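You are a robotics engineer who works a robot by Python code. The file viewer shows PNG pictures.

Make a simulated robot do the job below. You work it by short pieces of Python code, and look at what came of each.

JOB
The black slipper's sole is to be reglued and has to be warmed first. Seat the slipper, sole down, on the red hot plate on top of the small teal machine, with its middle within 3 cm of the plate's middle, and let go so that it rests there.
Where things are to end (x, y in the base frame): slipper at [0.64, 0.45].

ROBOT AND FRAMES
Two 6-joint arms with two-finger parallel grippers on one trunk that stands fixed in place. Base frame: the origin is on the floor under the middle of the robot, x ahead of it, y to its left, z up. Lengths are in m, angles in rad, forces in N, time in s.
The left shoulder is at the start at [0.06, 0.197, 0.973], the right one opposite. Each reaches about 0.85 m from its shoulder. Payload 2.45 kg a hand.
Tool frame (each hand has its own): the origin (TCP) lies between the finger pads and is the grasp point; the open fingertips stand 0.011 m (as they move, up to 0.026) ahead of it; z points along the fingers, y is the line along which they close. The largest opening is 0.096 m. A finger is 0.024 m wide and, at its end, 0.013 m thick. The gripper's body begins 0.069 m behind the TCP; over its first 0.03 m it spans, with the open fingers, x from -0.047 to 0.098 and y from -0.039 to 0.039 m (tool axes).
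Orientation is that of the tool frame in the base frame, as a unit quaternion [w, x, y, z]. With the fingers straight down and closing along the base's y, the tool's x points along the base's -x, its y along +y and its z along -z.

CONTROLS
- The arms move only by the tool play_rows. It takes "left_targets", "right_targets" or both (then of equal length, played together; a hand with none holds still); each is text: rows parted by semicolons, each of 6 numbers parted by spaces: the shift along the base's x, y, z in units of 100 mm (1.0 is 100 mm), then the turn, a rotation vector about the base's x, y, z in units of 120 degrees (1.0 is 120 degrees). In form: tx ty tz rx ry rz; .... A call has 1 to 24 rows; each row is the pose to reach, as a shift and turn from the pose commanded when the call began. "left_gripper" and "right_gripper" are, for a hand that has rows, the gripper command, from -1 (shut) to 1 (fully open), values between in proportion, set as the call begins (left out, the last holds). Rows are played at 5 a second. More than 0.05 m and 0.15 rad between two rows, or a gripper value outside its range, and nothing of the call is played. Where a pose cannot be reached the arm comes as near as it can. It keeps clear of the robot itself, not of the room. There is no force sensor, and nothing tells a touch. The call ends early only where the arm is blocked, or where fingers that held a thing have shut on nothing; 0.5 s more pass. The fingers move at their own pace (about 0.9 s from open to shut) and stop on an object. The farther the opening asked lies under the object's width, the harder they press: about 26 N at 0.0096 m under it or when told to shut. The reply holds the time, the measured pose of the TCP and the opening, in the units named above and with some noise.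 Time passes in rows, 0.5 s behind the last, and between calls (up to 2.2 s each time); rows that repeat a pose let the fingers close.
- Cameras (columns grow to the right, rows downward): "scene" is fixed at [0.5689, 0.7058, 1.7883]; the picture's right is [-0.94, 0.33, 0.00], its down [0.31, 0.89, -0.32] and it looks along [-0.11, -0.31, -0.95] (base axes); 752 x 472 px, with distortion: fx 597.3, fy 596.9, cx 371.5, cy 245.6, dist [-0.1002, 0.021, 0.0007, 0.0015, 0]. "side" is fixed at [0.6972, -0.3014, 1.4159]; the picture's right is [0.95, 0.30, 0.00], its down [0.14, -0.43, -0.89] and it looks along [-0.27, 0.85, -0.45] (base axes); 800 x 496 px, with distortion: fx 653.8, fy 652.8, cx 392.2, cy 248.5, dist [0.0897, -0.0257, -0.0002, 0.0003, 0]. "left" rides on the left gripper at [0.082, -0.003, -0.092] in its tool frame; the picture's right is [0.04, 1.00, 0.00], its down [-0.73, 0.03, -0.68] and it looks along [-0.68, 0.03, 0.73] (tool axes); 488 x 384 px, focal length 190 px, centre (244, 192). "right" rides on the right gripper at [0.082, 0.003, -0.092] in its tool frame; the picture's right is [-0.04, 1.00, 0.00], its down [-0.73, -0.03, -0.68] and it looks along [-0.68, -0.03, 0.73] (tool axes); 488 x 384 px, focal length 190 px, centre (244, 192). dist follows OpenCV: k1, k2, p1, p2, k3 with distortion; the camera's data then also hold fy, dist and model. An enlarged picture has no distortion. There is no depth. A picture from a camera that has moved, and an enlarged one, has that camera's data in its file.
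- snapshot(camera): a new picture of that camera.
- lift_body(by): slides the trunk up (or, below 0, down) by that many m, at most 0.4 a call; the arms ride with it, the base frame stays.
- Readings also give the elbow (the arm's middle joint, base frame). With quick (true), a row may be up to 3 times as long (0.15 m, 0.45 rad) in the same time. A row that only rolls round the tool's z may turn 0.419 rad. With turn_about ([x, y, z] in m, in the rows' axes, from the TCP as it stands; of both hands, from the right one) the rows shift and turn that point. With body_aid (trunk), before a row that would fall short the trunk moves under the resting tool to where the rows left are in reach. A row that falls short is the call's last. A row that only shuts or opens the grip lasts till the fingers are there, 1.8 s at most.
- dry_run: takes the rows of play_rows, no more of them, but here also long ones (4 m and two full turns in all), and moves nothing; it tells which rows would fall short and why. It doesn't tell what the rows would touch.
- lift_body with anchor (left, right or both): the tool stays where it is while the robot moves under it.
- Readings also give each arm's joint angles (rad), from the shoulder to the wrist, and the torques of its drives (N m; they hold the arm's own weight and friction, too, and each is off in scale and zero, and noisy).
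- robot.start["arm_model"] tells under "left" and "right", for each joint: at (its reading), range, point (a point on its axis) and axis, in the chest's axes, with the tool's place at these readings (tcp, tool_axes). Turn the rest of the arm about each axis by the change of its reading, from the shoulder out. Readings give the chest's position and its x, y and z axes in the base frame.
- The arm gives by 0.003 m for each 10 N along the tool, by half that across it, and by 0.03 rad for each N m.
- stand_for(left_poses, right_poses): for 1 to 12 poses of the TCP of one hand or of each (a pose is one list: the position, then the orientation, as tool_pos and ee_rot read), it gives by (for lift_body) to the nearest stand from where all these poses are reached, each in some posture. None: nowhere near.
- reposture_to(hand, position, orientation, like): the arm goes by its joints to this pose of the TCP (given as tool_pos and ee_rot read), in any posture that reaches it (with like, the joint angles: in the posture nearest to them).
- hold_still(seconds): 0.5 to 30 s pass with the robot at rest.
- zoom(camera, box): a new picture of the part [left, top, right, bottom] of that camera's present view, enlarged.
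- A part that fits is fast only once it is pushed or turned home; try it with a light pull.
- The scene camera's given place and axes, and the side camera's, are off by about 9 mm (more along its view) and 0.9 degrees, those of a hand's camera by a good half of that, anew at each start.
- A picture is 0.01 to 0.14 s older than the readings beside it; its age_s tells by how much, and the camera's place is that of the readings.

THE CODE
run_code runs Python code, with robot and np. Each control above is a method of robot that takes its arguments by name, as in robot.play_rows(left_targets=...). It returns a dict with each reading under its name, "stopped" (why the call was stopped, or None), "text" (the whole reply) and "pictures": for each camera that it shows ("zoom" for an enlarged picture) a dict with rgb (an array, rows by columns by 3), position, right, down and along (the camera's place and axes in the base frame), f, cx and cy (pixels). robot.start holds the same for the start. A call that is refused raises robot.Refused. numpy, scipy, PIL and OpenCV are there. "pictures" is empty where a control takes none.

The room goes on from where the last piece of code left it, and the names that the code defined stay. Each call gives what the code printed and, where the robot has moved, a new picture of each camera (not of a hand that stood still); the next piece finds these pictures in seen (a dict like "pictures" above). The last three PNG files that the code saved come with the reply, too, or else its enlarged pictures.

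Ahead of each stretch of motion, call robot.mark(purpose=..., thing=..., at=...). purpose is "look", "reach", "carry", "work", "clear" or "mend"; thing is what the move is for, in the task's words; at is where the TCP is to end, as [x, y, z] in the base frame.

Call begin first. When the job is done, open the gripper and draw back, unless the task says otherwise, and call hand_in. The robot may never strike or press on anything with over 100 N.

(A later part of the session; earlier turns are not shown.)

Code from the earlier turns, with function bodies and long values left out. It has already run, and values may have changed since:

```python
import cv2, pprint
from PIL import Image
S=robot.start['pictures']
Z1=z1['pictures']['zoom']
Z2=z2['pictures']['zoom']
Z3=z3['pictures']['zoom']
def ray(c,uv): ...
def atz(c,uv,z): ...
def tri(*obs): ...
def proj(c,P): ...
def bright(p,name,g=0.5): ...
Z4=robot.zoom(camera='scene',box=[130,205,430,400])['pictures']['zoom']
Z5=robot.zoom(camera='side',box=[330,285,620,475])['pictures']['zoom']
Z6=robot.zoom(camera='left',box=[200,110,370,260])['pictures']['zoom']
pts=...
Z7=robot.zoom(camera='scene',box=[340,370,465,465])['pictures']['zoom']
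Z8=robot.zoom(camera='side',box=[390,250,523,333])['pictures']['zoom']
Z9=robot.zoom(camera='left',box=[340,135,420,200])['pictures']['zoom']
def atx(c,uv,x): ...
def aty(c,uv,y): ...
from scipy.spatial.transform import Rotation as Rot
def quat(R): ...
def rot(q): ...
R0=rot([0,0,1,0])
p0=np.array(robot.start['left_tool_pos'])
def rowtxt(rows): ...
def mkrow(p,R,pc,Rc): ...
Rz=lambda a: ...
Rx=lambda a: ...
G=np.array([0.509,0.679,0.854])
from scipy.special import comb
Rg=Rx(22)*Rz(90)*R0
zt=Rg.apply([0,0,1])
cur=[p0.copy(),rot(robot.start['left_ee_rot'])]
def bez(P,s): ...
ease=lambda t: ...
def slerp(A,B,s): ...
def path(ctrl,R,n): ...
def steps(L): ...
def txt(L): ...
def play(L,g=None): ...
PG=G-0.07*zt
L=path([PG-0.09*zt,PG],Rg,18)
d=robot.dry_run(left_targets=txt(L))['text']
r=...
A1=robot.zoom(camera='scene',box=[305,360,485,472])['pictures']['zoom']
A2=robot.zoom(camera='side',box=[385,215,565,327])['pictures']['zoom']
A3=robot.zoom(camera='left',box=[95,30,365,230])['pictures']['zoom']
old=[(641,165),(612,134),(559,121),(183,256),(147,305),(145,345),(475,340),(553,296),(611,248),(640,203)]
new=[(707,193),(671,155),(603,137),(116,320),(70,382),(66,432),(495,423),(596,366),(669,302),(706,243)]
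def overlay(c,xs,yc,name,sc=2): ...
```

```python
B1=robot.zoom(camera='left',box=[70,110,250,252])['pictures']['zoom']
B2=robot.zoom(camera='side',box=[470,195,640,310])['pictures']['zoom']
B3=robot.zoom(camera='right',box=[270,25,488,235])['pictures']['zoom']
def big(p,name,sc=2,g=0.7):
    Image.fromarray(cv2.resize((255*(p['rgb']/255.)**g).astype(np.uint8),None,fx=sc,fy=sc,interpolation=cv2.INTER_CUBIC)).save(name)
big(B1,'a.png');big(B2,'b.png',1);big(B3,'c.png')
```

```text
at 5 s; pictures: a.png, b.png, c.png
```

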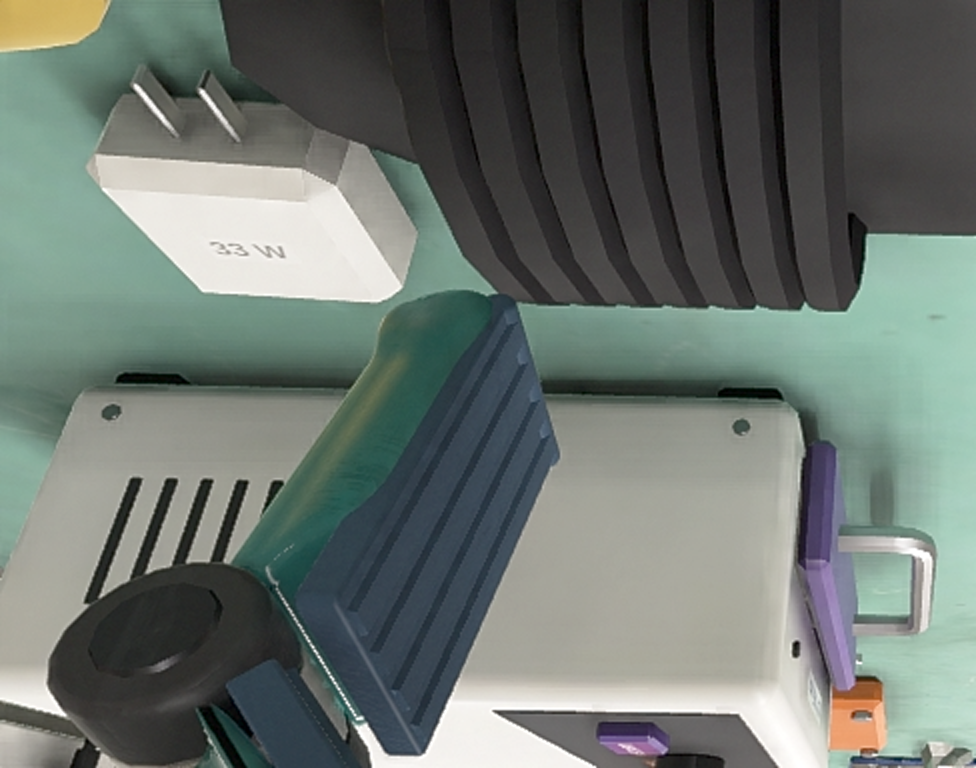

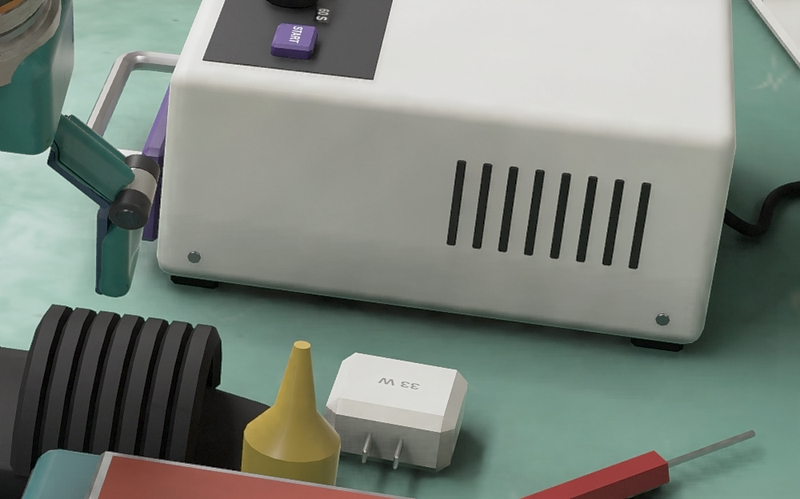

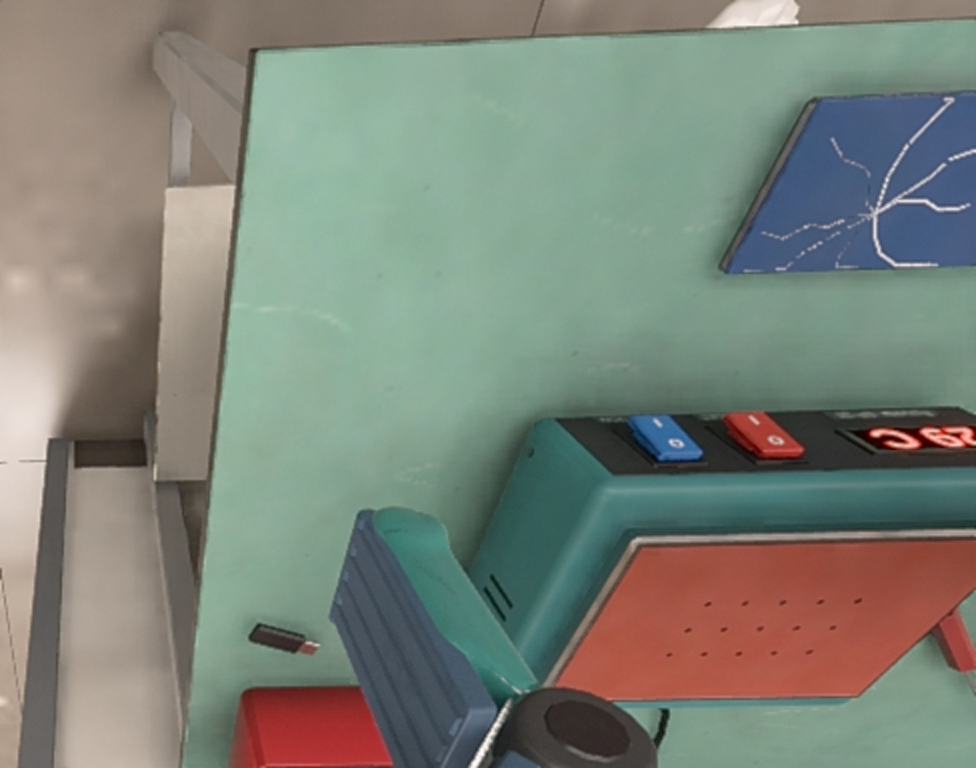

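```python
from scipy.optimize import least_squares
L1=seen['left']
for c in (Z1,Z4,Z7,A1,S['scene']): c['id']=0
for c in (Z2,Z5,Z8,A2,B2,S['side']): c['id']=1
for c in (Z3,Z6,Z9,A3,B1,L1,S['left']): c['id']=2
for c in (B3,S['right']): c['id']=3
h=lambda x,y:((x-.5)/2,(y-.5)/2)
O={k:list(v) for k,v in pts.items() if 'heel' not in k}
O['pc'].append((B3,h(760,628)));O['p_-x-y'].append((B3,h(640,546)));O['p_+x+y'].append((B3,h(857,695)))
O['crack'].append((B3,h(875,212)));O['ph_-x-y'].append((B3,h(819,101)));O['ph_+x-y'].append((B3,h(726,272)))
O['sc1']=[(B1,h(741,427)),(B2,(194,257))]
O['sc2']=[(B1,h(111,412)),(B2,(662,319.5))]
O['33']=[(B1,h(247,250)),(B2,(399,383))]
O['start']=[(B1,h(633,748)),(B2,(296,35))]
O['panel']=[(B1,h(494,711)),(B2,(374,80))]
O['tip']=[(A1,(24,241)),(A2,(651,265)),(L1,(25,146))]
O['slot']=[(B1,h(92,600)),(B2,(646,184))]
O['corner']=[(B3,h(258,51)),(S['scene'],(367,118.5)),(S['left'],(138,107))]
O['sc3']=[(B3,h(530,453)),(Z5,(325,394))]
keys=list(O)
def adj(c,e):
    M=np.array([c['right'],c['down'],c['along']]).T
    d=dict(c);d['position']=c['position']+M@e[:3];M2=M@Rot.from_rotvec(e[3:]).as_matrix()
    d['right'],d['down'],d['along']=M2.T;return d
sig=np.array([[.005,.005,.008]+[.009]*3]*2+[[.003]*3+[.005]*3]*2)
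f0=[597,654,190,190]
def res(x):
    E=x[:24].reshape(4,6);P=x[24:].reshape(-1,3);o=[(E/sig).ravel()]
    for k,p in zip(keys,P):
        for c,u in O[k]: o.append((proj(adj(c,E[c['id']]),p)[0]-u)/c['f']*f0[c['id']]/0.5)
    return np.concatenate(o)
x0=np.r_[np.zeros(24),np.concatenate([tri(*O[k])[0] for k in keys])]
sol=least_squares(res,x0,loss='soft_l1',x_scale=0.005)
E=sol.x[:24].reshape(4,6);print(E,np.sqrt(np.mean(sol.fun**2)),np.abs(sol.fun).max())
for k,p in zip(keys,sol.x[24:].reshape(-1,3)): print(k,p)
C=lambda c,i=None:adj(c,E[c['id'] if i is None else i])
T=lambda *o:tri(*[(C(c),u) for c,u in o])
pt=np.array(r['left_tool_pos']);Rt=rot(r['left_ee_rot'])
tl=lambda p:Rt.inv().apply(p-pt)
print('heel top',T((A1,(707,193)),(A3,h(920,330)),(A2,(65,309))),T((A1,(706,243)),(A3,h(918,374)),(A2,(61,287))))
print('v2',T((A1,(671,157)),(A3,h(867,284)),(A2,(113,337))),T((A1,(669,302)),(A3,h(867,414)),(A2,(91,270))))
print('toe',T((A1,(70,382)),(A3,h(57,310))),T((A1,(66,432)),(A3,h(65,356))))
k1=T((A1,(196,157)),(A2,(480,103)));k2=T((A1,(556,22)),(A2,(149,60)))
print('knuckles',k1,tl(k1[0]),k2,tl(k2[0]))
print('cam',C(L1)['position'],tl(C(L1)['position']))
for y in (0.53,0.545): print([aty(C(A2),u,y) for u in [(214,105),(294,109),(212,177),(291,180)]])
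for y in (0.61,0.63): print([tl(aty(C(A2),u,y)) for u in [(196,30),(400,35)]])
print('machine',[atz(C(Z4),u,0.885) for u in [(535,355),(548,368),(436,27),(275,447)]])
print('machine top',T((Z4,(430,33)),(Z5,(307,292)),(B3,h(606,490)),(Z6,(105,234))))
print('strap scene',[atz(C(A1),u,z) for u,z in [((160,255),.835),((178,350),.858),((200,415),.858),((216,455),.85),((330,190),.825),((372,270),.855),((392,325),.858),((424,430),.83)]])
```

```text
[[ 0.0016  0.0001  0.0101 -0.0025  0.0007 -0.0021]
 [-0.0013 -0.0015 -0.0087  0.0032  0.004   0.0052]
 [ 0.0002  0.0016  0.0026  0.0014 -0.0008  0.0016]
 [-0.0007  0.0005  0.0008  0.0002 -0.0006 -0.0045]] 0.34731440562421595 1.2674895761962925
pc [0.6408 0.4485 0.9046]
p_-x-y [0.5807 0.3527 0.9038]
p_+x-y [0.7014 0.3529 0.9048]
p_+x+y [0.7005 0.5439 0.9048]
p_-x+y [0.5802 0.543  0.9039]
ph_-x-y [0.4058 0.3934 0.8152]
ph_+x-y [0.476  0.3937 0.8149]
ph_+x+y [0.4756 0.5424 0.8157]
ph_-x+y [0.4047 0.5419 0.8151]
crack [0.4507 0.4483 0.816 ]
sc1 [0.5682 0.8477 0.83  ]
sc2 [0.7711 0.8502 0.8291]
33 [0.6673 0.748  0.8358]
start [0.6001 0.891  0.9252]
panel [0.6373 0.867  0.9184]
tip [0.6346 0.6378 0.9068]
slot [0.7556 0.8513 0.8913]
corner [0.3808 0.1494 0.8021]
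sc3 [0.5691 0.3277 0.8269]
heel top (array([0.3915, 0.699 , 0.8108]), [0.0021, 0.0038, 0.0035]) (array([0.3904, 0.7132, 0.8138]), [0.008, 0.006, 0.0032])
v2 (array([0.4098, 0.6844, 0.8096]), [0.0123, 0.0056, 0.009]) (array([0.4047, 0.7267, 0.8177]), [0.0157, 0.0085, 0.0074])
toe (array([0.6399, 0.6853, 0.8238]), [0.0004, 0.0004]) (array([0.6466, 0.7012, 0.8249]), [0.0002, 0.0002])
knuckles (array([0.5692, 0.6354, 0.964 ]), [0.0007, 0.0007]) [-0.0009 -0.0632 -0.0461] (array([0.4449, 0.6338, 0.9649]), [0.0009, 0.0009]) [ 0.0009  0.0611 -0.0478]
cam [0.5102 0.5458 0.9757] [ 0.0779 -0.0047 -0.091 ]
[array([0.496 , 0.53  , 1.0019]), array([0.5228, 0.53  , 1.0042]), array([0.496 , 0.53  , 0.9752]), array([0.5228, 0.53  , 0.9782])]
[array([0.4924, 0.545 , 0.9944]), array([0.5197, 0.545 , 0.9968]), array([0.4924, 0.545 , 0.9672]), array([0.5196, 0.545 , 0.9703])]
[array([ 0.0131,  0.0365, -0.0805]), array([ 0.0097, -0.0367, -0.0876])]
[array([-0.0018,  0.0416, -0.0643]), array([-0.0053, -0.0332, -0.0715])]
machine [array([0.5593, 0.5648, 0.885 ]), array([0.5542, 0.5752, 0.885 ]), array([0.5529, 0.3319, 0.885 ]), array([0.7286, 0.5656, 0.885 ])]
machine top (array([0.5576, 0.3344, 0.8833]), [0.0005, 0.0016, 0.0015, 0.0003])
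strap scene [array([0.5943, 0.6539, 0.835 ]), array([0.5978, 0.6881, 0.858 ]), array([0.5974, 0.7115, 0.858 ]), array([0.5965, 0.7261, 0.85  ]), array([0.5265, 0.6521, 0.825 ]), array([0.5228, 0.6852, 0.855 ]), array([0.5226, 0.7054, 0.858 ]), array([0.5228, 0.7435, 0.83  ])]
at 5 s; pictures: none, as the robot has not moved
```

```python
def ov(c,name,sc,off=np.zeros(3),fing=True):
    c=C(c)
    im=(255*(c['rgb']/255.)**0.5).astype(np.uint8);im=cv2.resize(im,None,fx=sc,fy=sc)
    t=np.linspace(0,np.pi,19)
    for x in np.linspace(0.5295,0.5905,7)[[0,3,6]]:
        for dr,col in ((0.005,(255,0,0)),(-0.005,(0,255,0))):
            P=np.c_[np.full_like(t,x),0.7015+(0.048+dr)*np.cos(t),0.82+(0.04+dr)*np.sin(t)]+off
            for i,u in enumerate(proj(c,P)): cv2.circle(im,tuple(int(v) for v in u*sc),2,col if i!=9 else (0,255,255),-1)
    if fing:
        for s in (1,-1):
            P=pt+Rt.apply([[.012,s*.048,.011],[-.012,s*.048,.011],[-.012,s*.048,-.026],[.012,s*.048,-.026]])
            cv2.polylines(im,[(proj(c,P)*sc).astype(np.int32)],True,(255,255,0),1)
    Image.fromarray(im).save(name)
ov(Z9,'a.png',2,np.array([-.055,-.024,0]),False);ov(A2,'b.png',1);ov(A3,'c.png',2)
```

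```text
at 5 s; pictures: a.png, b.png, c.png
```

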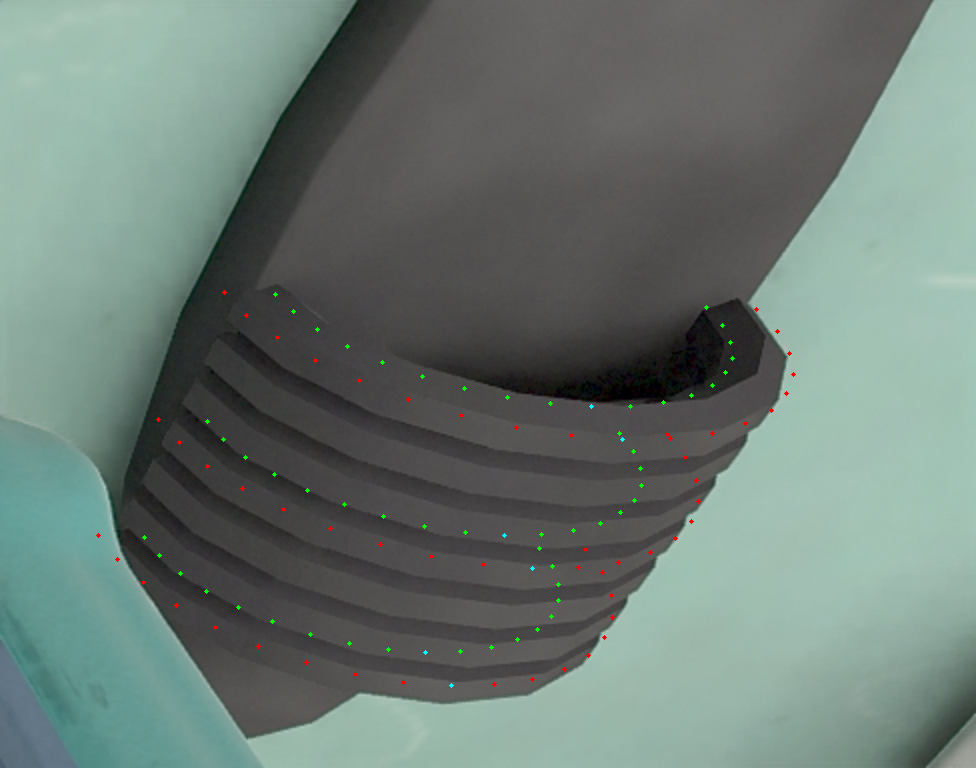

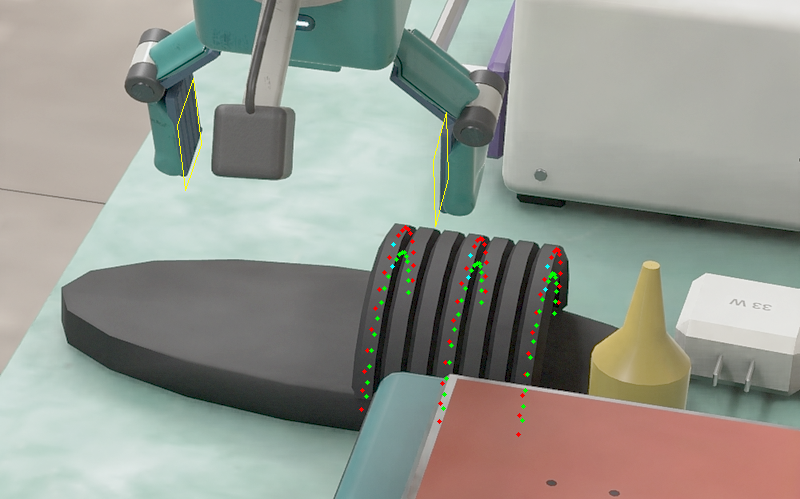

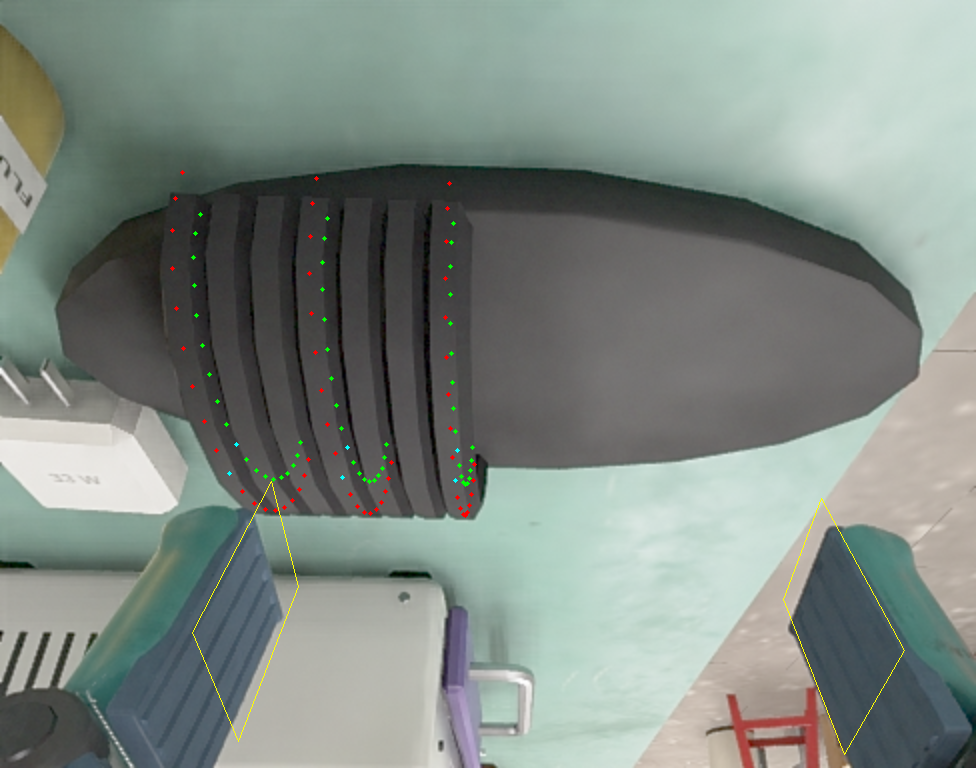

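```python
Ry=lambda a:Rot.from_euler('y',a,degrees=True)
cur[0]=np.array([0.5072,0.6527,0.921])
G=np.array([0.5605,0.698,0.859]);Rg2=Ry(-15)*Rx(24)*Rz(90)*R0
a=np.array([0.255,0.15,-0.955])
n=11
L=[(bez([cur[0],G-0.068*a,G-0.045*a,G],ease(i/n)),slerp(cur[1],Rg2,ease(i/(n*0.6)))) for i in range(1,n+1)]
def clear(p,R):
    c=p+R.apply([0.086,0,-0.103])
    dm=np.linalg.norm(np.maximum([0.553-c[0],c[1]-0.574,c[2]-0.886],0))
    w=p-0.2216*R.apply([0,0,1])
    return round(dm,4),round(np.linalg.norm(w-[0.0606,0.197,0.973]),4)
for p,R in L: print(p,clear(p,R))
d=robot.dry_run(left_targets=txt(L))['text'];print(steps(L),d)
if 'every row' in d:
    robot.mark(purpose='reach',thing='black slipper',at=G.tolist())
    r=play(L)
    A1=robot.zoom(camera='scene',box=[290,345,490,472])['pictures']['zoom']
    A2=robot.zoom(camera='side',box=[385,215,565,327])['pictures']['zoom']
    A3=robot.zoom(camera='left',box=[95,90,395,300])['pictures']['zoom']
    bright(A1,'a.png');bright(A2,'b.png');big(A3,'c.png',2,0.5)
```

```text
[0.5093 0.6548 0.9211] (np.float64(0.1078), np.float64(0.602))
[0.5152 0.6605 0.9212] (np.float64(0.1059), np.float64(0.603))
[0.5233 0.6682 0.9203] (np.float64(0.1022), np.float64(0.6037))
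[0.5319 0.6762 0.9173] (np.float64(0.0962), np.float64(0.6037))
[0.5397 0.6832 0.9113] (np.float64(0.0877), np.float64(0.6035))
[0.546  0.6884 0.9024] (np.float64(0.0769), np.float64(0.6043))
[0.551  0.6921 0.8912] (np.float64(0.0647), np.float64(0.6072))
[0.5549 0.6946 0.8794] (np.float64(0.0522), np.float64(0.6097))
[0.5579 0.6964 0.8688] (np.float64(0.0413), np.float64(0.6114))
[0.5598 0.6976 0.8616] (np.float64(0.0339), np.float64(0.6125))
[0.5605 0.698  0.859 ] (np.float64(0.0313), np.float64(0.613))
(np.float64(0.012780903186178357), 0.06198271503663274) every row is in reach
clock: 7.3
left_tool_pos: [0.5603, 0.6987, 0.859]
left_ee_rot: [-0.234, 0.706, -0.666, -0.056]
left_opening: 0.0961
left_joint angles: [0.674, 0.937, 0.0, 0.586, -0.496, 0.958, 1.058]
left_joint torques: [-4.81, -20.15, 0.07, -6.14, -0.3, -0.62, 0.16]
left_elbow: [0.2886, 0.4293, 1.0685]
right_tool_pos: [0.4337, 0.0719, 1.0956]
right_ee_rot: [0.0, 0.0, 1.0, 0.0]
right_opening: 0.0958
right_joint angles: [-0.785, 0.686, 0.0, 1.018, -0.246, 1.688, 0.787]
right_joint torques: [-4.32, -14.25, 1.78, -6.37, 0.16, 0.06, 0.13]
right_elbow: [0.2304, -0.1198, 1.2533]
left joints allow a turn about the tool's z of: [4.014, -1.92]
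trunk travel left (down, up): [-0.448, 0.142]
chest position: [0.0011, -0.0002, 0.9713]
chest axes: [[1.0, 0.0, -0.0007], [0.0, 1.0, -0.0001], [0.0007, 0.0001, 1.0]]
at 7 s; pictures: scene, left, side, a.png, b.png, c.png
```

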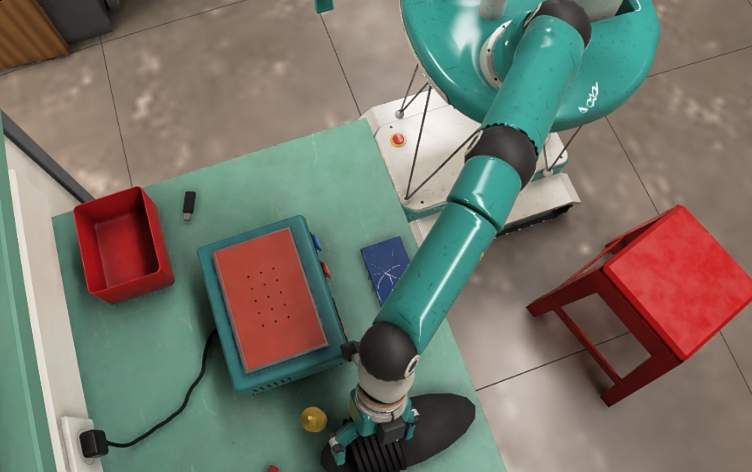

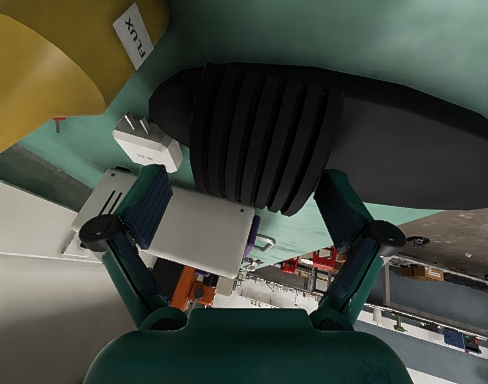

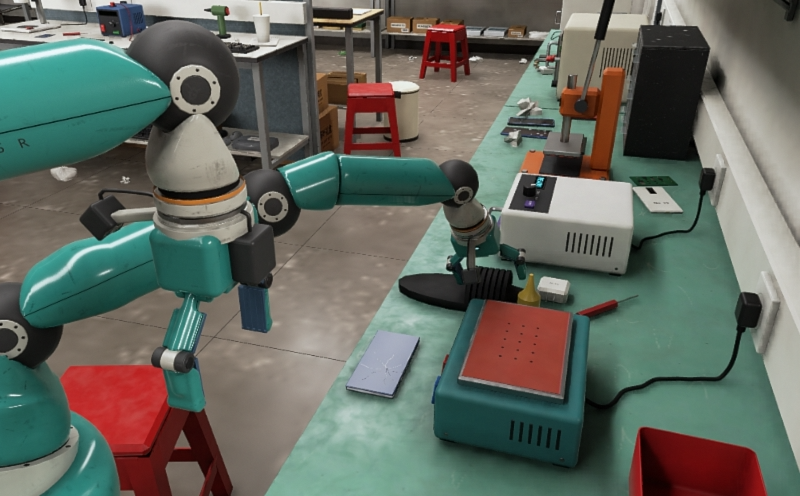

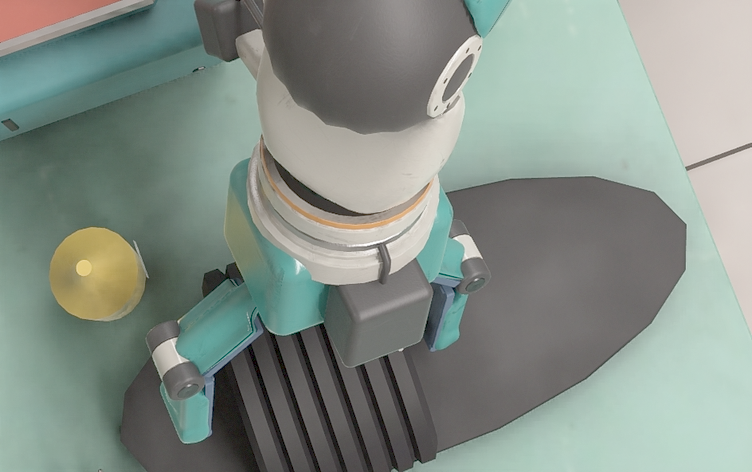

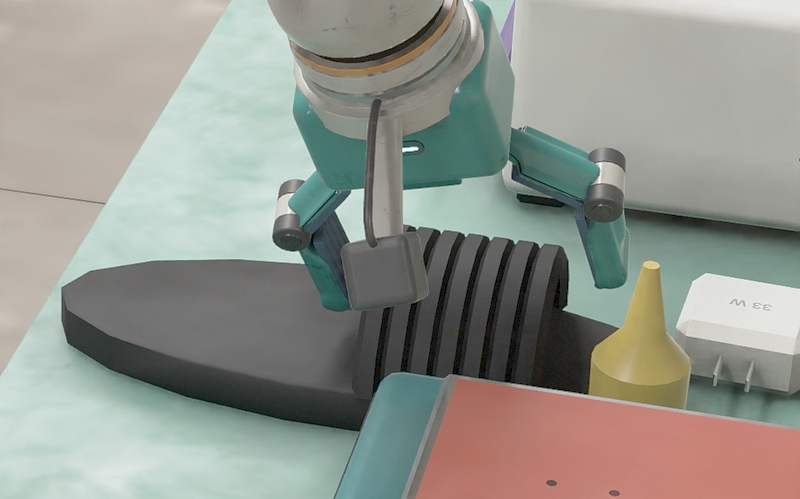

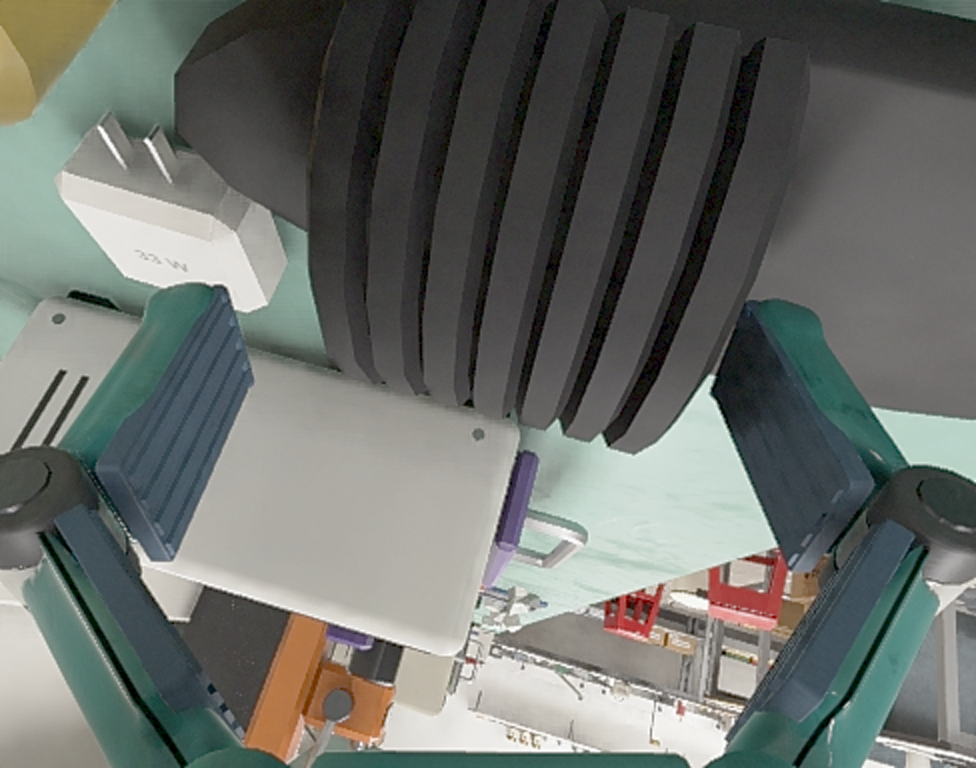

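```python
def looks(b1=[290,345,490,472],b2=[385,215,565,327],b3=[95,90,395,300]):
    global A1,A2,A3
    A1=robot.zoom(camera='scene',box=b1)['pictures']['zoom'];A1['id']=0
    A2=robot.zoom(camera='side',box=b2)['pictures']['zoom'];A2['id']=1
    A3=robot.zoom(camera='left',box=b3)['pictures']['zoom'];A3['id']=2
    bright(A1,'a.png');bright(A2,'b.png');big(A3,'c.png',2,0.5)
Lopen=seen['left'];A3open=A3
robot.mark(purpose='reach',thing='black slipper',at=G.tolist())
r=play([(G,Rg2)],-1)
looks()
```

```text
clock: 8.5
left_tool_pos: [0.5606, 0.6973, 0.8592]
left_ee_rot: [-0.235, 0.703, -0.669, -0.056]
left_opening: 0.0708
left_joint angles: [0.674, 0.929, 0.0, 0.599, -0.496, 0.955, 1.052]
left_joint torques: [-4.99, -19.16, 0.16, -5.48, 0.2, -0.39, 0.22]
left_elbow: [0.2851, 0.4272, 1.0725]
right_tool_pos: [0.4338, 0.0721, 1.0954]
right_ee_rot: [0.0, 0.0, 1.0, 0.0]
right_opening: 0.0958
right_joint angles: [-0.785, 0.686, 0.0, 1.018, -0.246, 1.688, 0.787]
right_joint torques: [-4.32, -14.68, 1.72, -6.34, 0.17, 0.05, 0.13]
right_elbow: [0.2304, -0.1198, 1.2533]
left joints allow a turn about the tool's z of: [4.014, -1.92]
trunk travel left (down, up): [-0.448, 0.142]
chest position: [0.0013, -0.0001, 0.9713]
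chest axes: [[1.0, 0.0, -0.0008], [0.0, 1.0, -0.0003], [0.0008, 0.0003, 1.0]]
at 9 s; pictures: scene, left, side, a.png, b.png, c.png
```

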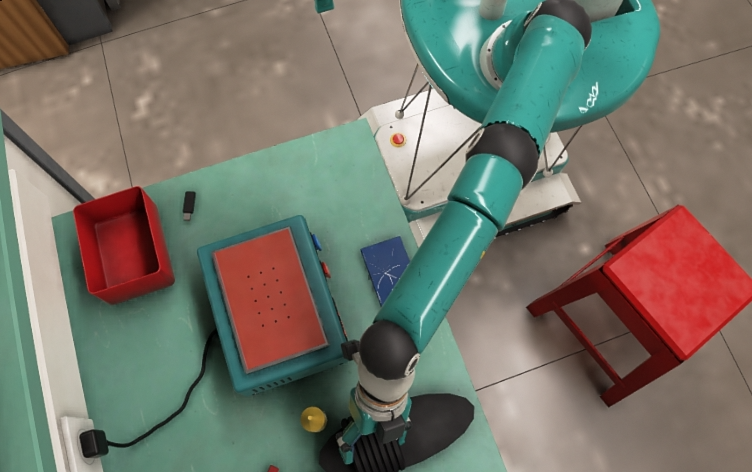

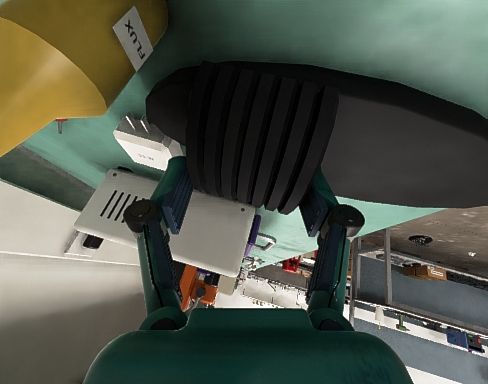

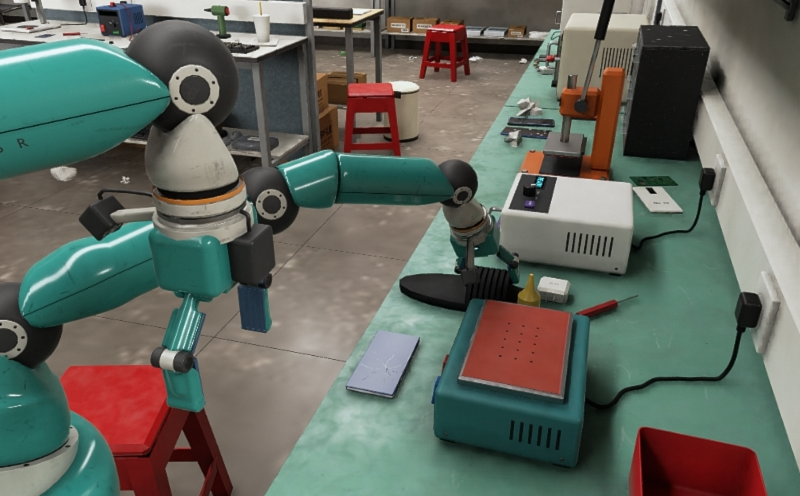

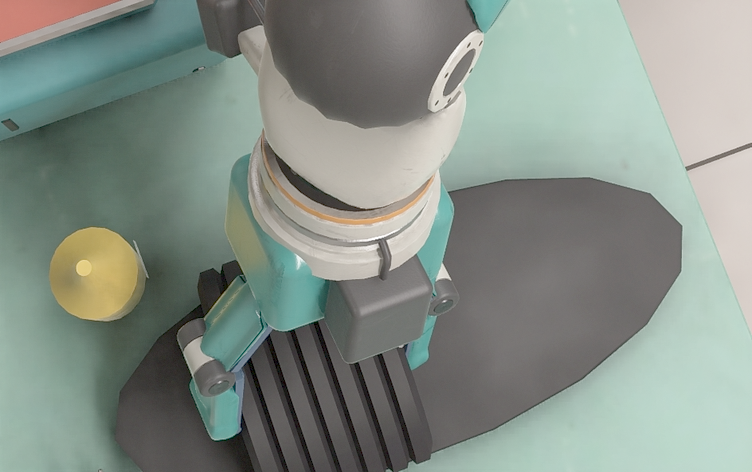

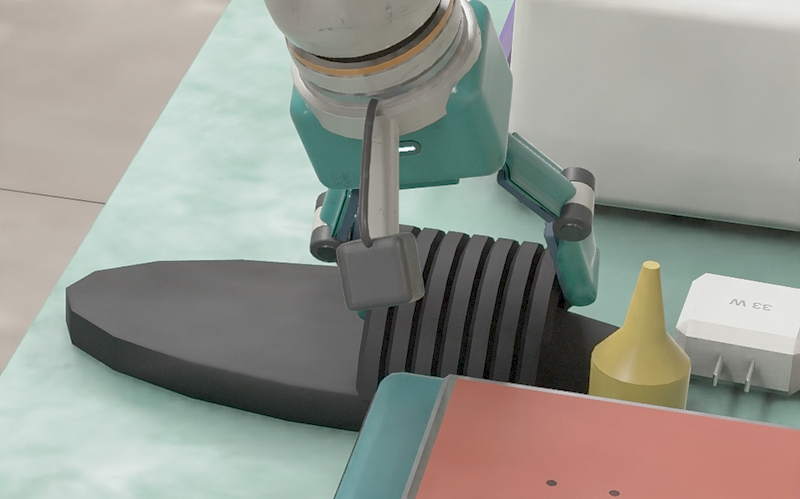

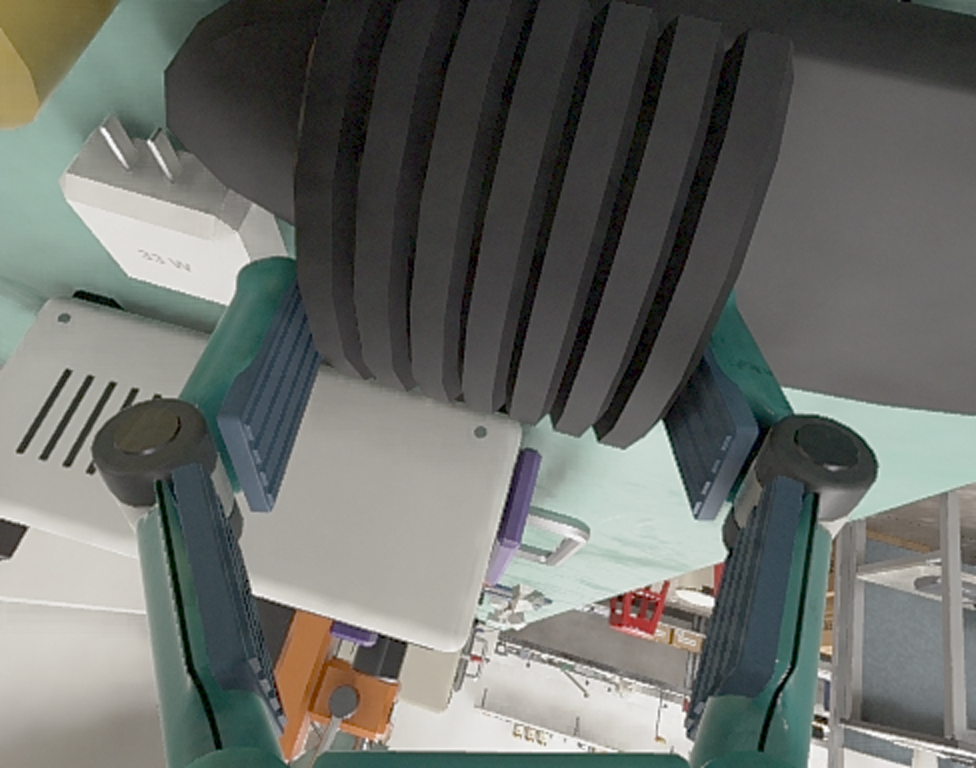

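```python
A3grip=A3; pg=np.array(r['left_tool_pos']);Rgm=rot(r['left_ee_rot'])
Rp=Rz(-90)*Rg2
SC=np.array([0.5205,0.7015,0.804])  # middle of the sole's underside at the grip
PC=np.array([0.6405,0.4487,0.9045])
P=PC+Rz(-90).apply(G-SC);print(P)
U=G+[-0.05,-0.014,0.15]
L=path([G+[-0.012,0,0.06],U],Rg2,8)
d=robot.dry_run(left_targets=txt(L+[((U+P)/2+[0,0,0.025],Rz(-45)*Rg2),(P+[0,0,0.04],Rp),(P,Rp)]))['text'];print(steps(L),d)
if 'every row' in d:
    robot.mark(purpose='carry',thing='black slipper',at=P.tolist())
    r=play(L)
    looks([300,320,560,472],[340,140,580,290])
```

```text
[0.637  0.4087 0.9595]
(np.float64(0.03176240542957372), 0.0) every row is in reach
clock: 10.5
left_tool_pos: [0.5099, 0.684, 1.0086]
left_ee_rot: [-0.236, 0.705, -0.667, -0.053]
left_opening: 0.0708
left_joint angles: [0.635, 0.628, 0.0, 0.689, -0.463, 1.15, 0.984]
left_joint torques: [-4.41, -18.66, 0.18, -6.62, -0.34, -0.62, 0.13]
left_elbow: [0.2452, 0.4117, 1.1632]
right_tool_pos: [0.4337, 0.072, 1.0955]
right_ee_rot: [0.0, 0.0, 1.0, 0.0]
right_opening: 0.0958
right_joint angles: [-0.785, 0.686, 0.0, 1.016, -0.246, 1.688, 0.787]
right_joint torques: [-4.28, -14.77, 1.77, -6.09, 0.17, 0.01, 0.13]
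right_elbow: [0.2304, -0.1198, 1.2533]
left joints allow a turn about the tool's z of: [3.84, -1.92]
trunk travel left (down, up): [-0.448, 0.142]
chest position: [0.0012, -0.0001, 0.9713]
chest axes: [[1.0, 0.0, -0.0008], [0.0, 1.0, -0.0002], [0.0008, 0.0002, 1.0]]
at 11 s; pictures: scene, left, side, a.png, b.png, c.png
```

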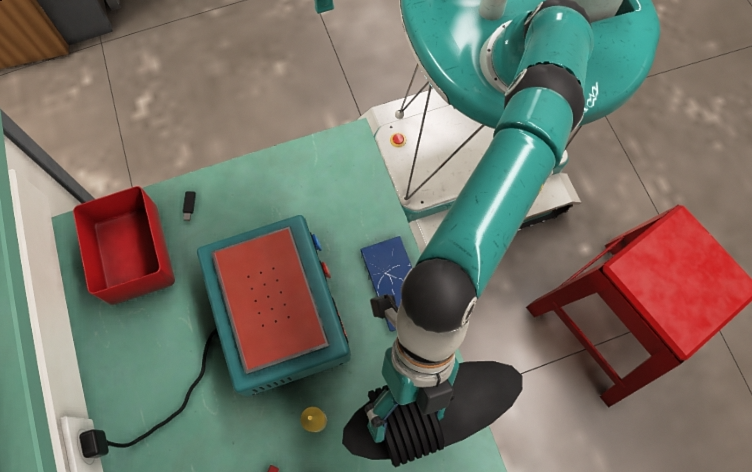

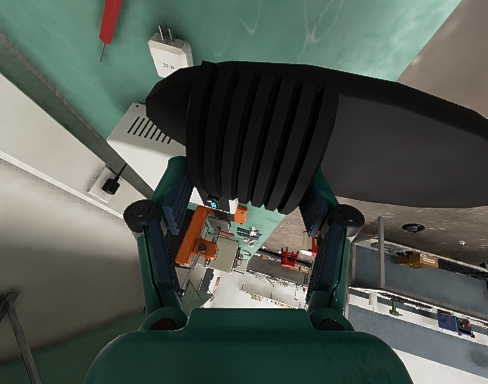

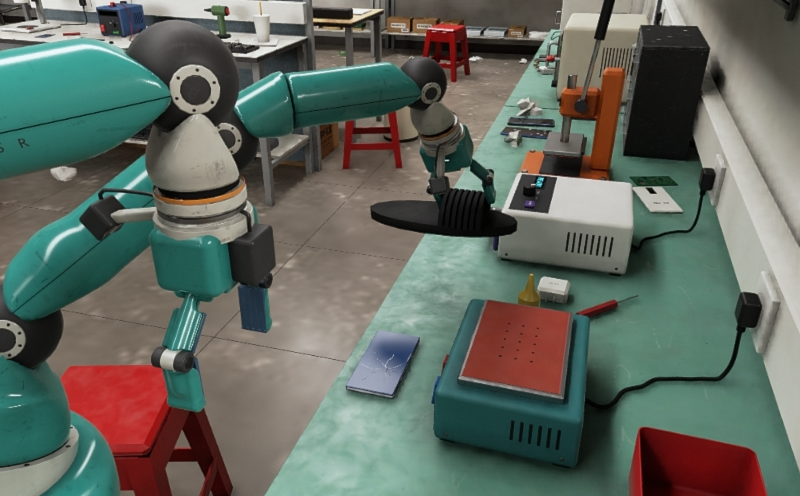

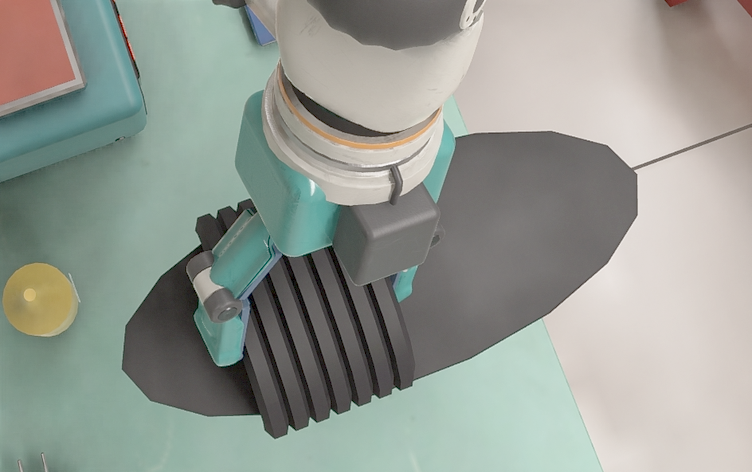

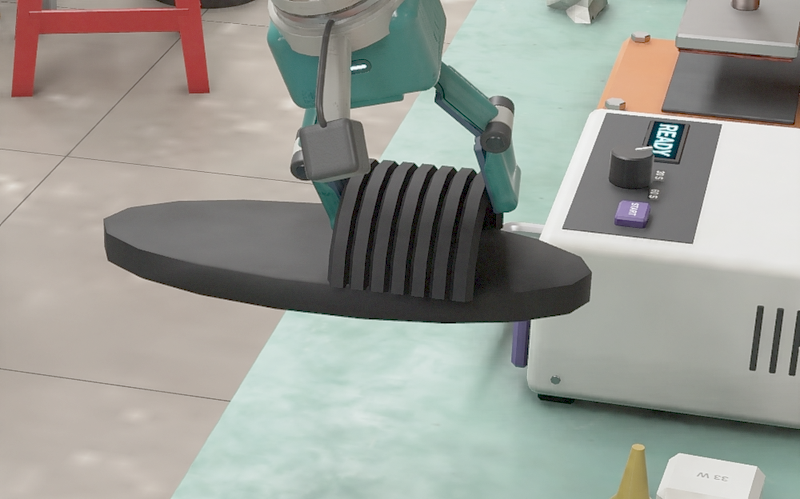

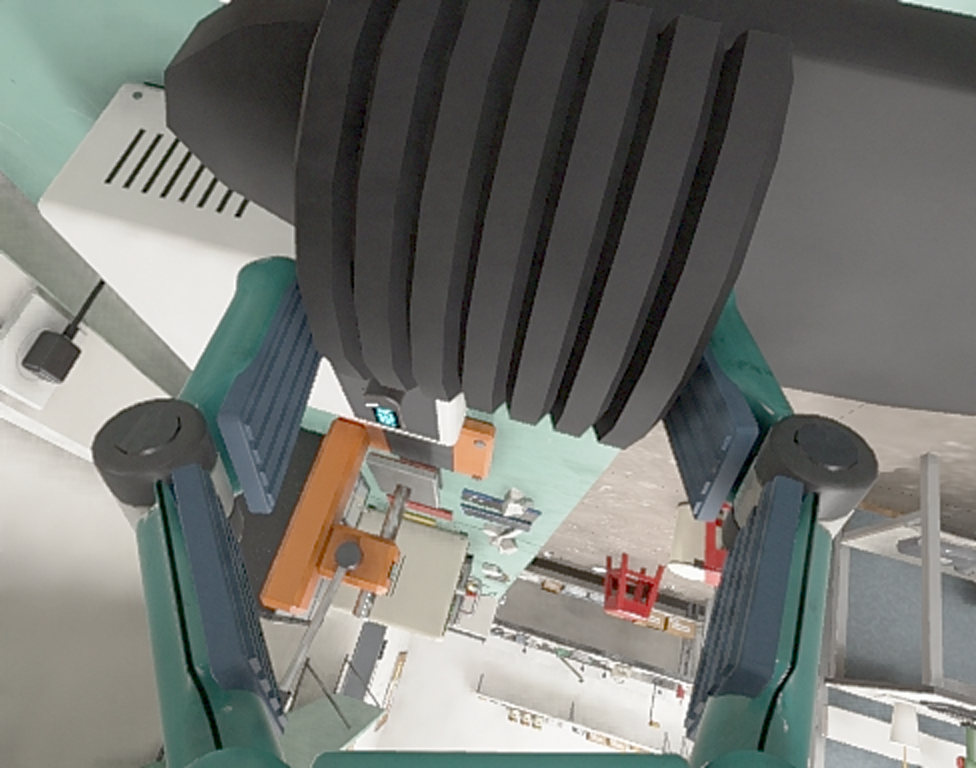

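```python
o=np.array([atz(C(A1),u,0.974) for u in [(637,174),(637,215),(125,326),(122,368),(608,143),(608,261),(161,277),(151,401)]]);print(o,o.mean(0),o.mean(0)-r['left_tool_pos'])
off=o.mean(0)-np.array(r['left_tool_pos']);off[2]=0.804-0.859
P=PC-Rz(-90).apply(off);print(P)
H=P+[0,0,0.018]
n=21
L=[(bez([cur[0],cur[0]+[0.03,-0.09,0.005],H+[0,0.01,0.055],H],ease(i/n)),slerp(cur[1],Rp,ease(i/19))) for i in range(1,n+1)]
d=robot.dry_run(left_targets=txt(L))['text'];print(steps(L),d)
if 'every row' in d and np.linalg.norm(P-[0.637,0.4087,0.9595])<0.008:
    robot.mark(purpose='carry',thing='black slipper',at=P.tolist())
    r=play(L)
    looks([115,195,425,400],[390,235,650,410])
```

```text
[[0.3453 0.6847 0.974 ]
 [0.3529 0.7019 0.974 ]
 [0.5927 0.6704 0.974 ]
 [0.5997 0.6871 0.974 ]
 [0.3523 0.6671 0.974 ]
 [0.3739 0.7164 0.974 ]
 [0.5703 0.6554 0.974 ]
 [0.5918 0.7047 0.974 ]] [0.4724 0.686  0.974 ] [-0.0375  0.002  -0.0346]
[0.6385 0.4112 0.9595]
(np.float64(0.02870555427731542), 0.1297153325370666) every row is in reach
clock: 14.8
left_tool_pos: [0.6382, 0.4126, 0.9767]
left_ee_rot: [0.206, -0.027, 0.97, -0.129]
left_opening: 0.0708
left_joint angles: [0.356, 0.67, 0.0, 0.88, 0.075, 1.169, -0.391]
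left_joint torques: [-5.01, -17.5, 0.04, -6.4, 0.59, -0.44, 0.08]
left_elbow: [0.2827, 0.3547, 1.1694]
right_tool_pos: [0.4338, 0.0719, 1.0955]
right_ee_rot: [0.0, 0.0, 1.0, 0.0]
right_opening: 0.0958
right_joint angles: [-0.785, 0.686, 0.0, 1.018, -0.246, 1.688, 0.787]
right_joint torques: [-4.33, -14.49, 1.77, -6.29, 0.16, 0.04, 0.13]
right_elbow: [0.2304, -0.1198, 1.2533]
left joints allow a turn about the tool's z of: [2.618, -3.316]
trunk travel left (down, up): [-0.448, 0.142]
chest position: [0.0012, -0.0002, 0.9713]
chest axes: [[1.0, 0.0, -0.0008], [0.0, 1.0, -0.0001], [0.0008, 0.0001, 1.0]]
at 15 s; pictures: scene, left, side, a.png, b.png, c.png
```

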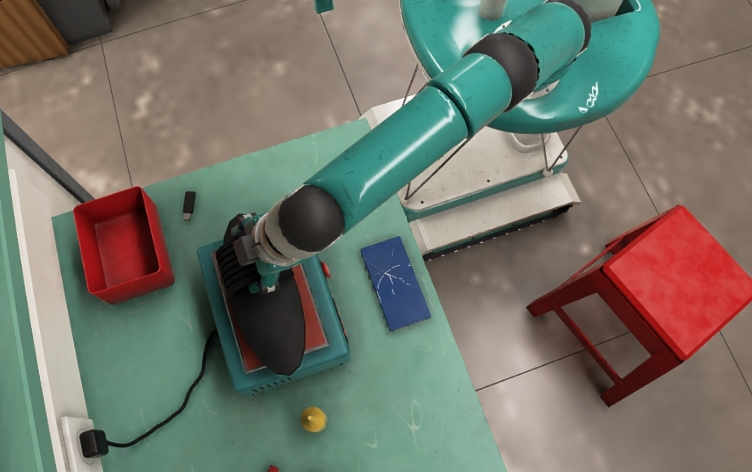

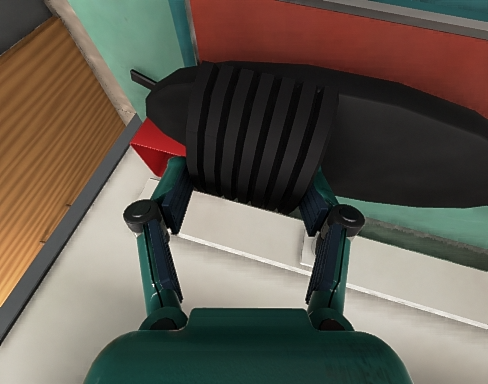

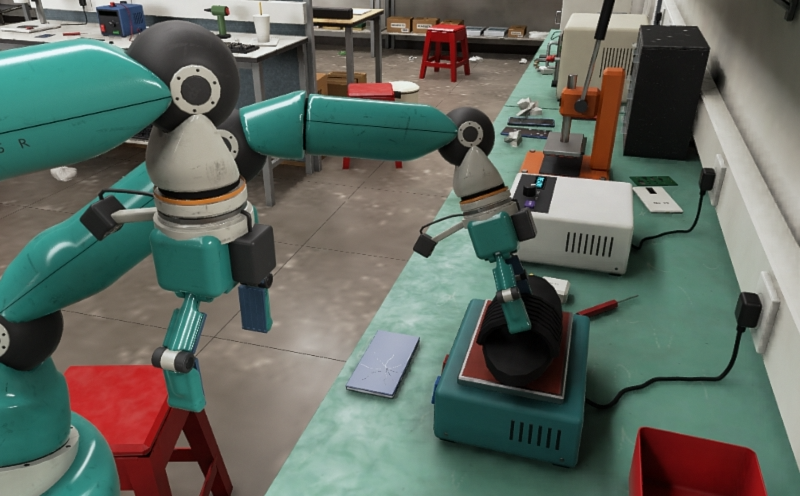

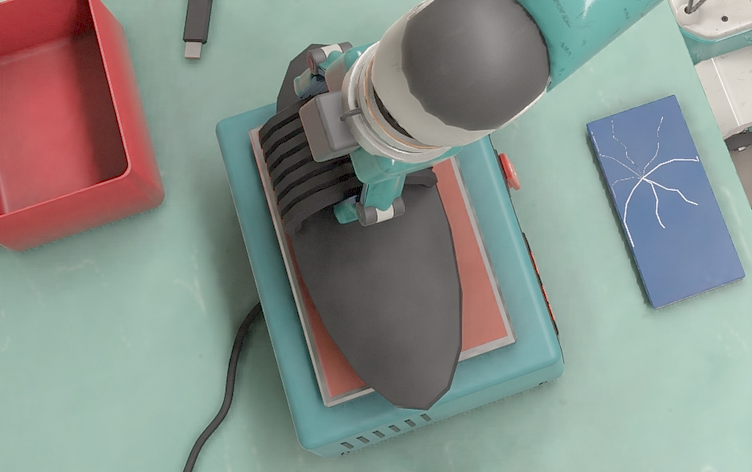

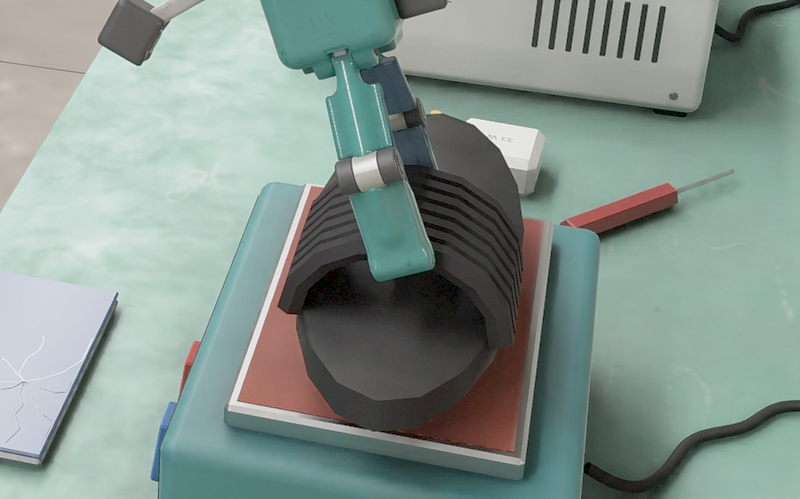

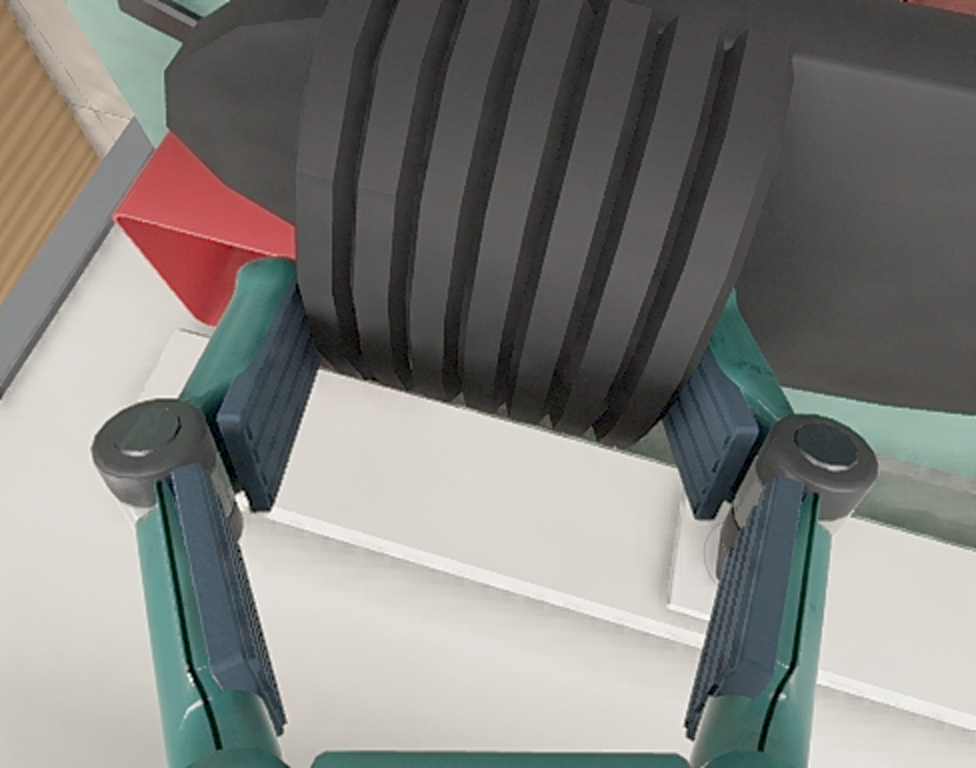

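```python
t=T((A1,(311,43)),(A2,(379,401)));print('toe top',t)
b=aty(C(A2),(378,429),t[0][1]);print('toe bottom',b)
print('heel',[atz(C(A1),u,0.942) for u in [(426,410),(448,391),(395,406)]])
gap=b[2]-0.9045;print('gap',gap)
if abs(gap-0.018)<0.005:
    P2=H-[0,0,(gap+0.018)/2+0.001]
    robot.mark(purpose='carry',thing='black slipper',at=P2.tolist())
    r=play(path([P2],Rp,5))
    looks([115,195,425,400],[390,235,650,410])
```

```text
toe top (array([0.645 , 0.3199, 0.9432]), [0.0002, 0.0002])
toe bottom [0.6459 0.3199 0.9291]
heel [array([0.6415, 0.5774, 0.942 ]), array([0.6254, 0.5708, 0.942 ]), array([0.6588, 0.5688, 0.942 ])]
gap 0.02460081321508245
at 15 s; pictures: none, as the robot has not moved
```

```python
P2=H-[0,0,0.024]
robot.mark(purpose='carry',thing='black slipper',at=P2.tolist())
r=play(path([P2],Rp,5))
looks([115,195,425,400],[390,235,650,410])
```

```text
clock: 16.0
left_tool_pos: [0.6388, 0.4109, 0.9562]
left_ee_rot: [0.206, -0.027, 0.97, -0.126]
left_opening: 0.0708
left_joint angles: [0.368, 0.674, 0.0, 0.946, 0.077, 1.098, -0.41]
left_joint torques: [-4.13, -14.84, 0.11, -4.64, 0.04, 0.06, 0.2]
left_elbow: [0.2813, 0.3601, 1.1679]
right_tool_pos: [0.4334, 0.0715, 1.0958]
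right_ee_rot: [0.0, 0.0, 1.0, 0.0]
right_opening: 0.0958
right_joint angles: [-0.785, 0.686, 0.0, 1.018, -0.246, 1.688, 0.787]
right_joint torques: [-4.22, -14.71, 1.74, -5.89, 0.18, -0.07, 0.13]
right_elbow: [0.2304, -0.1198, 1.2533]
left joints allow a turn about the tool's z of: [2.443, -3.316]
trunk travel left (down, up): [-0.448, 0.142]
chest position: [0.0009, -0.0005, 0.9715]
chest axes: [[1.0, 0.0, -0.0003], [0.0, 1.0, 0.0003], [0.0003, -0.0003, 1.0]]
at 16 s; pictures: scene, left, side, a.png, b.png, c.png
```

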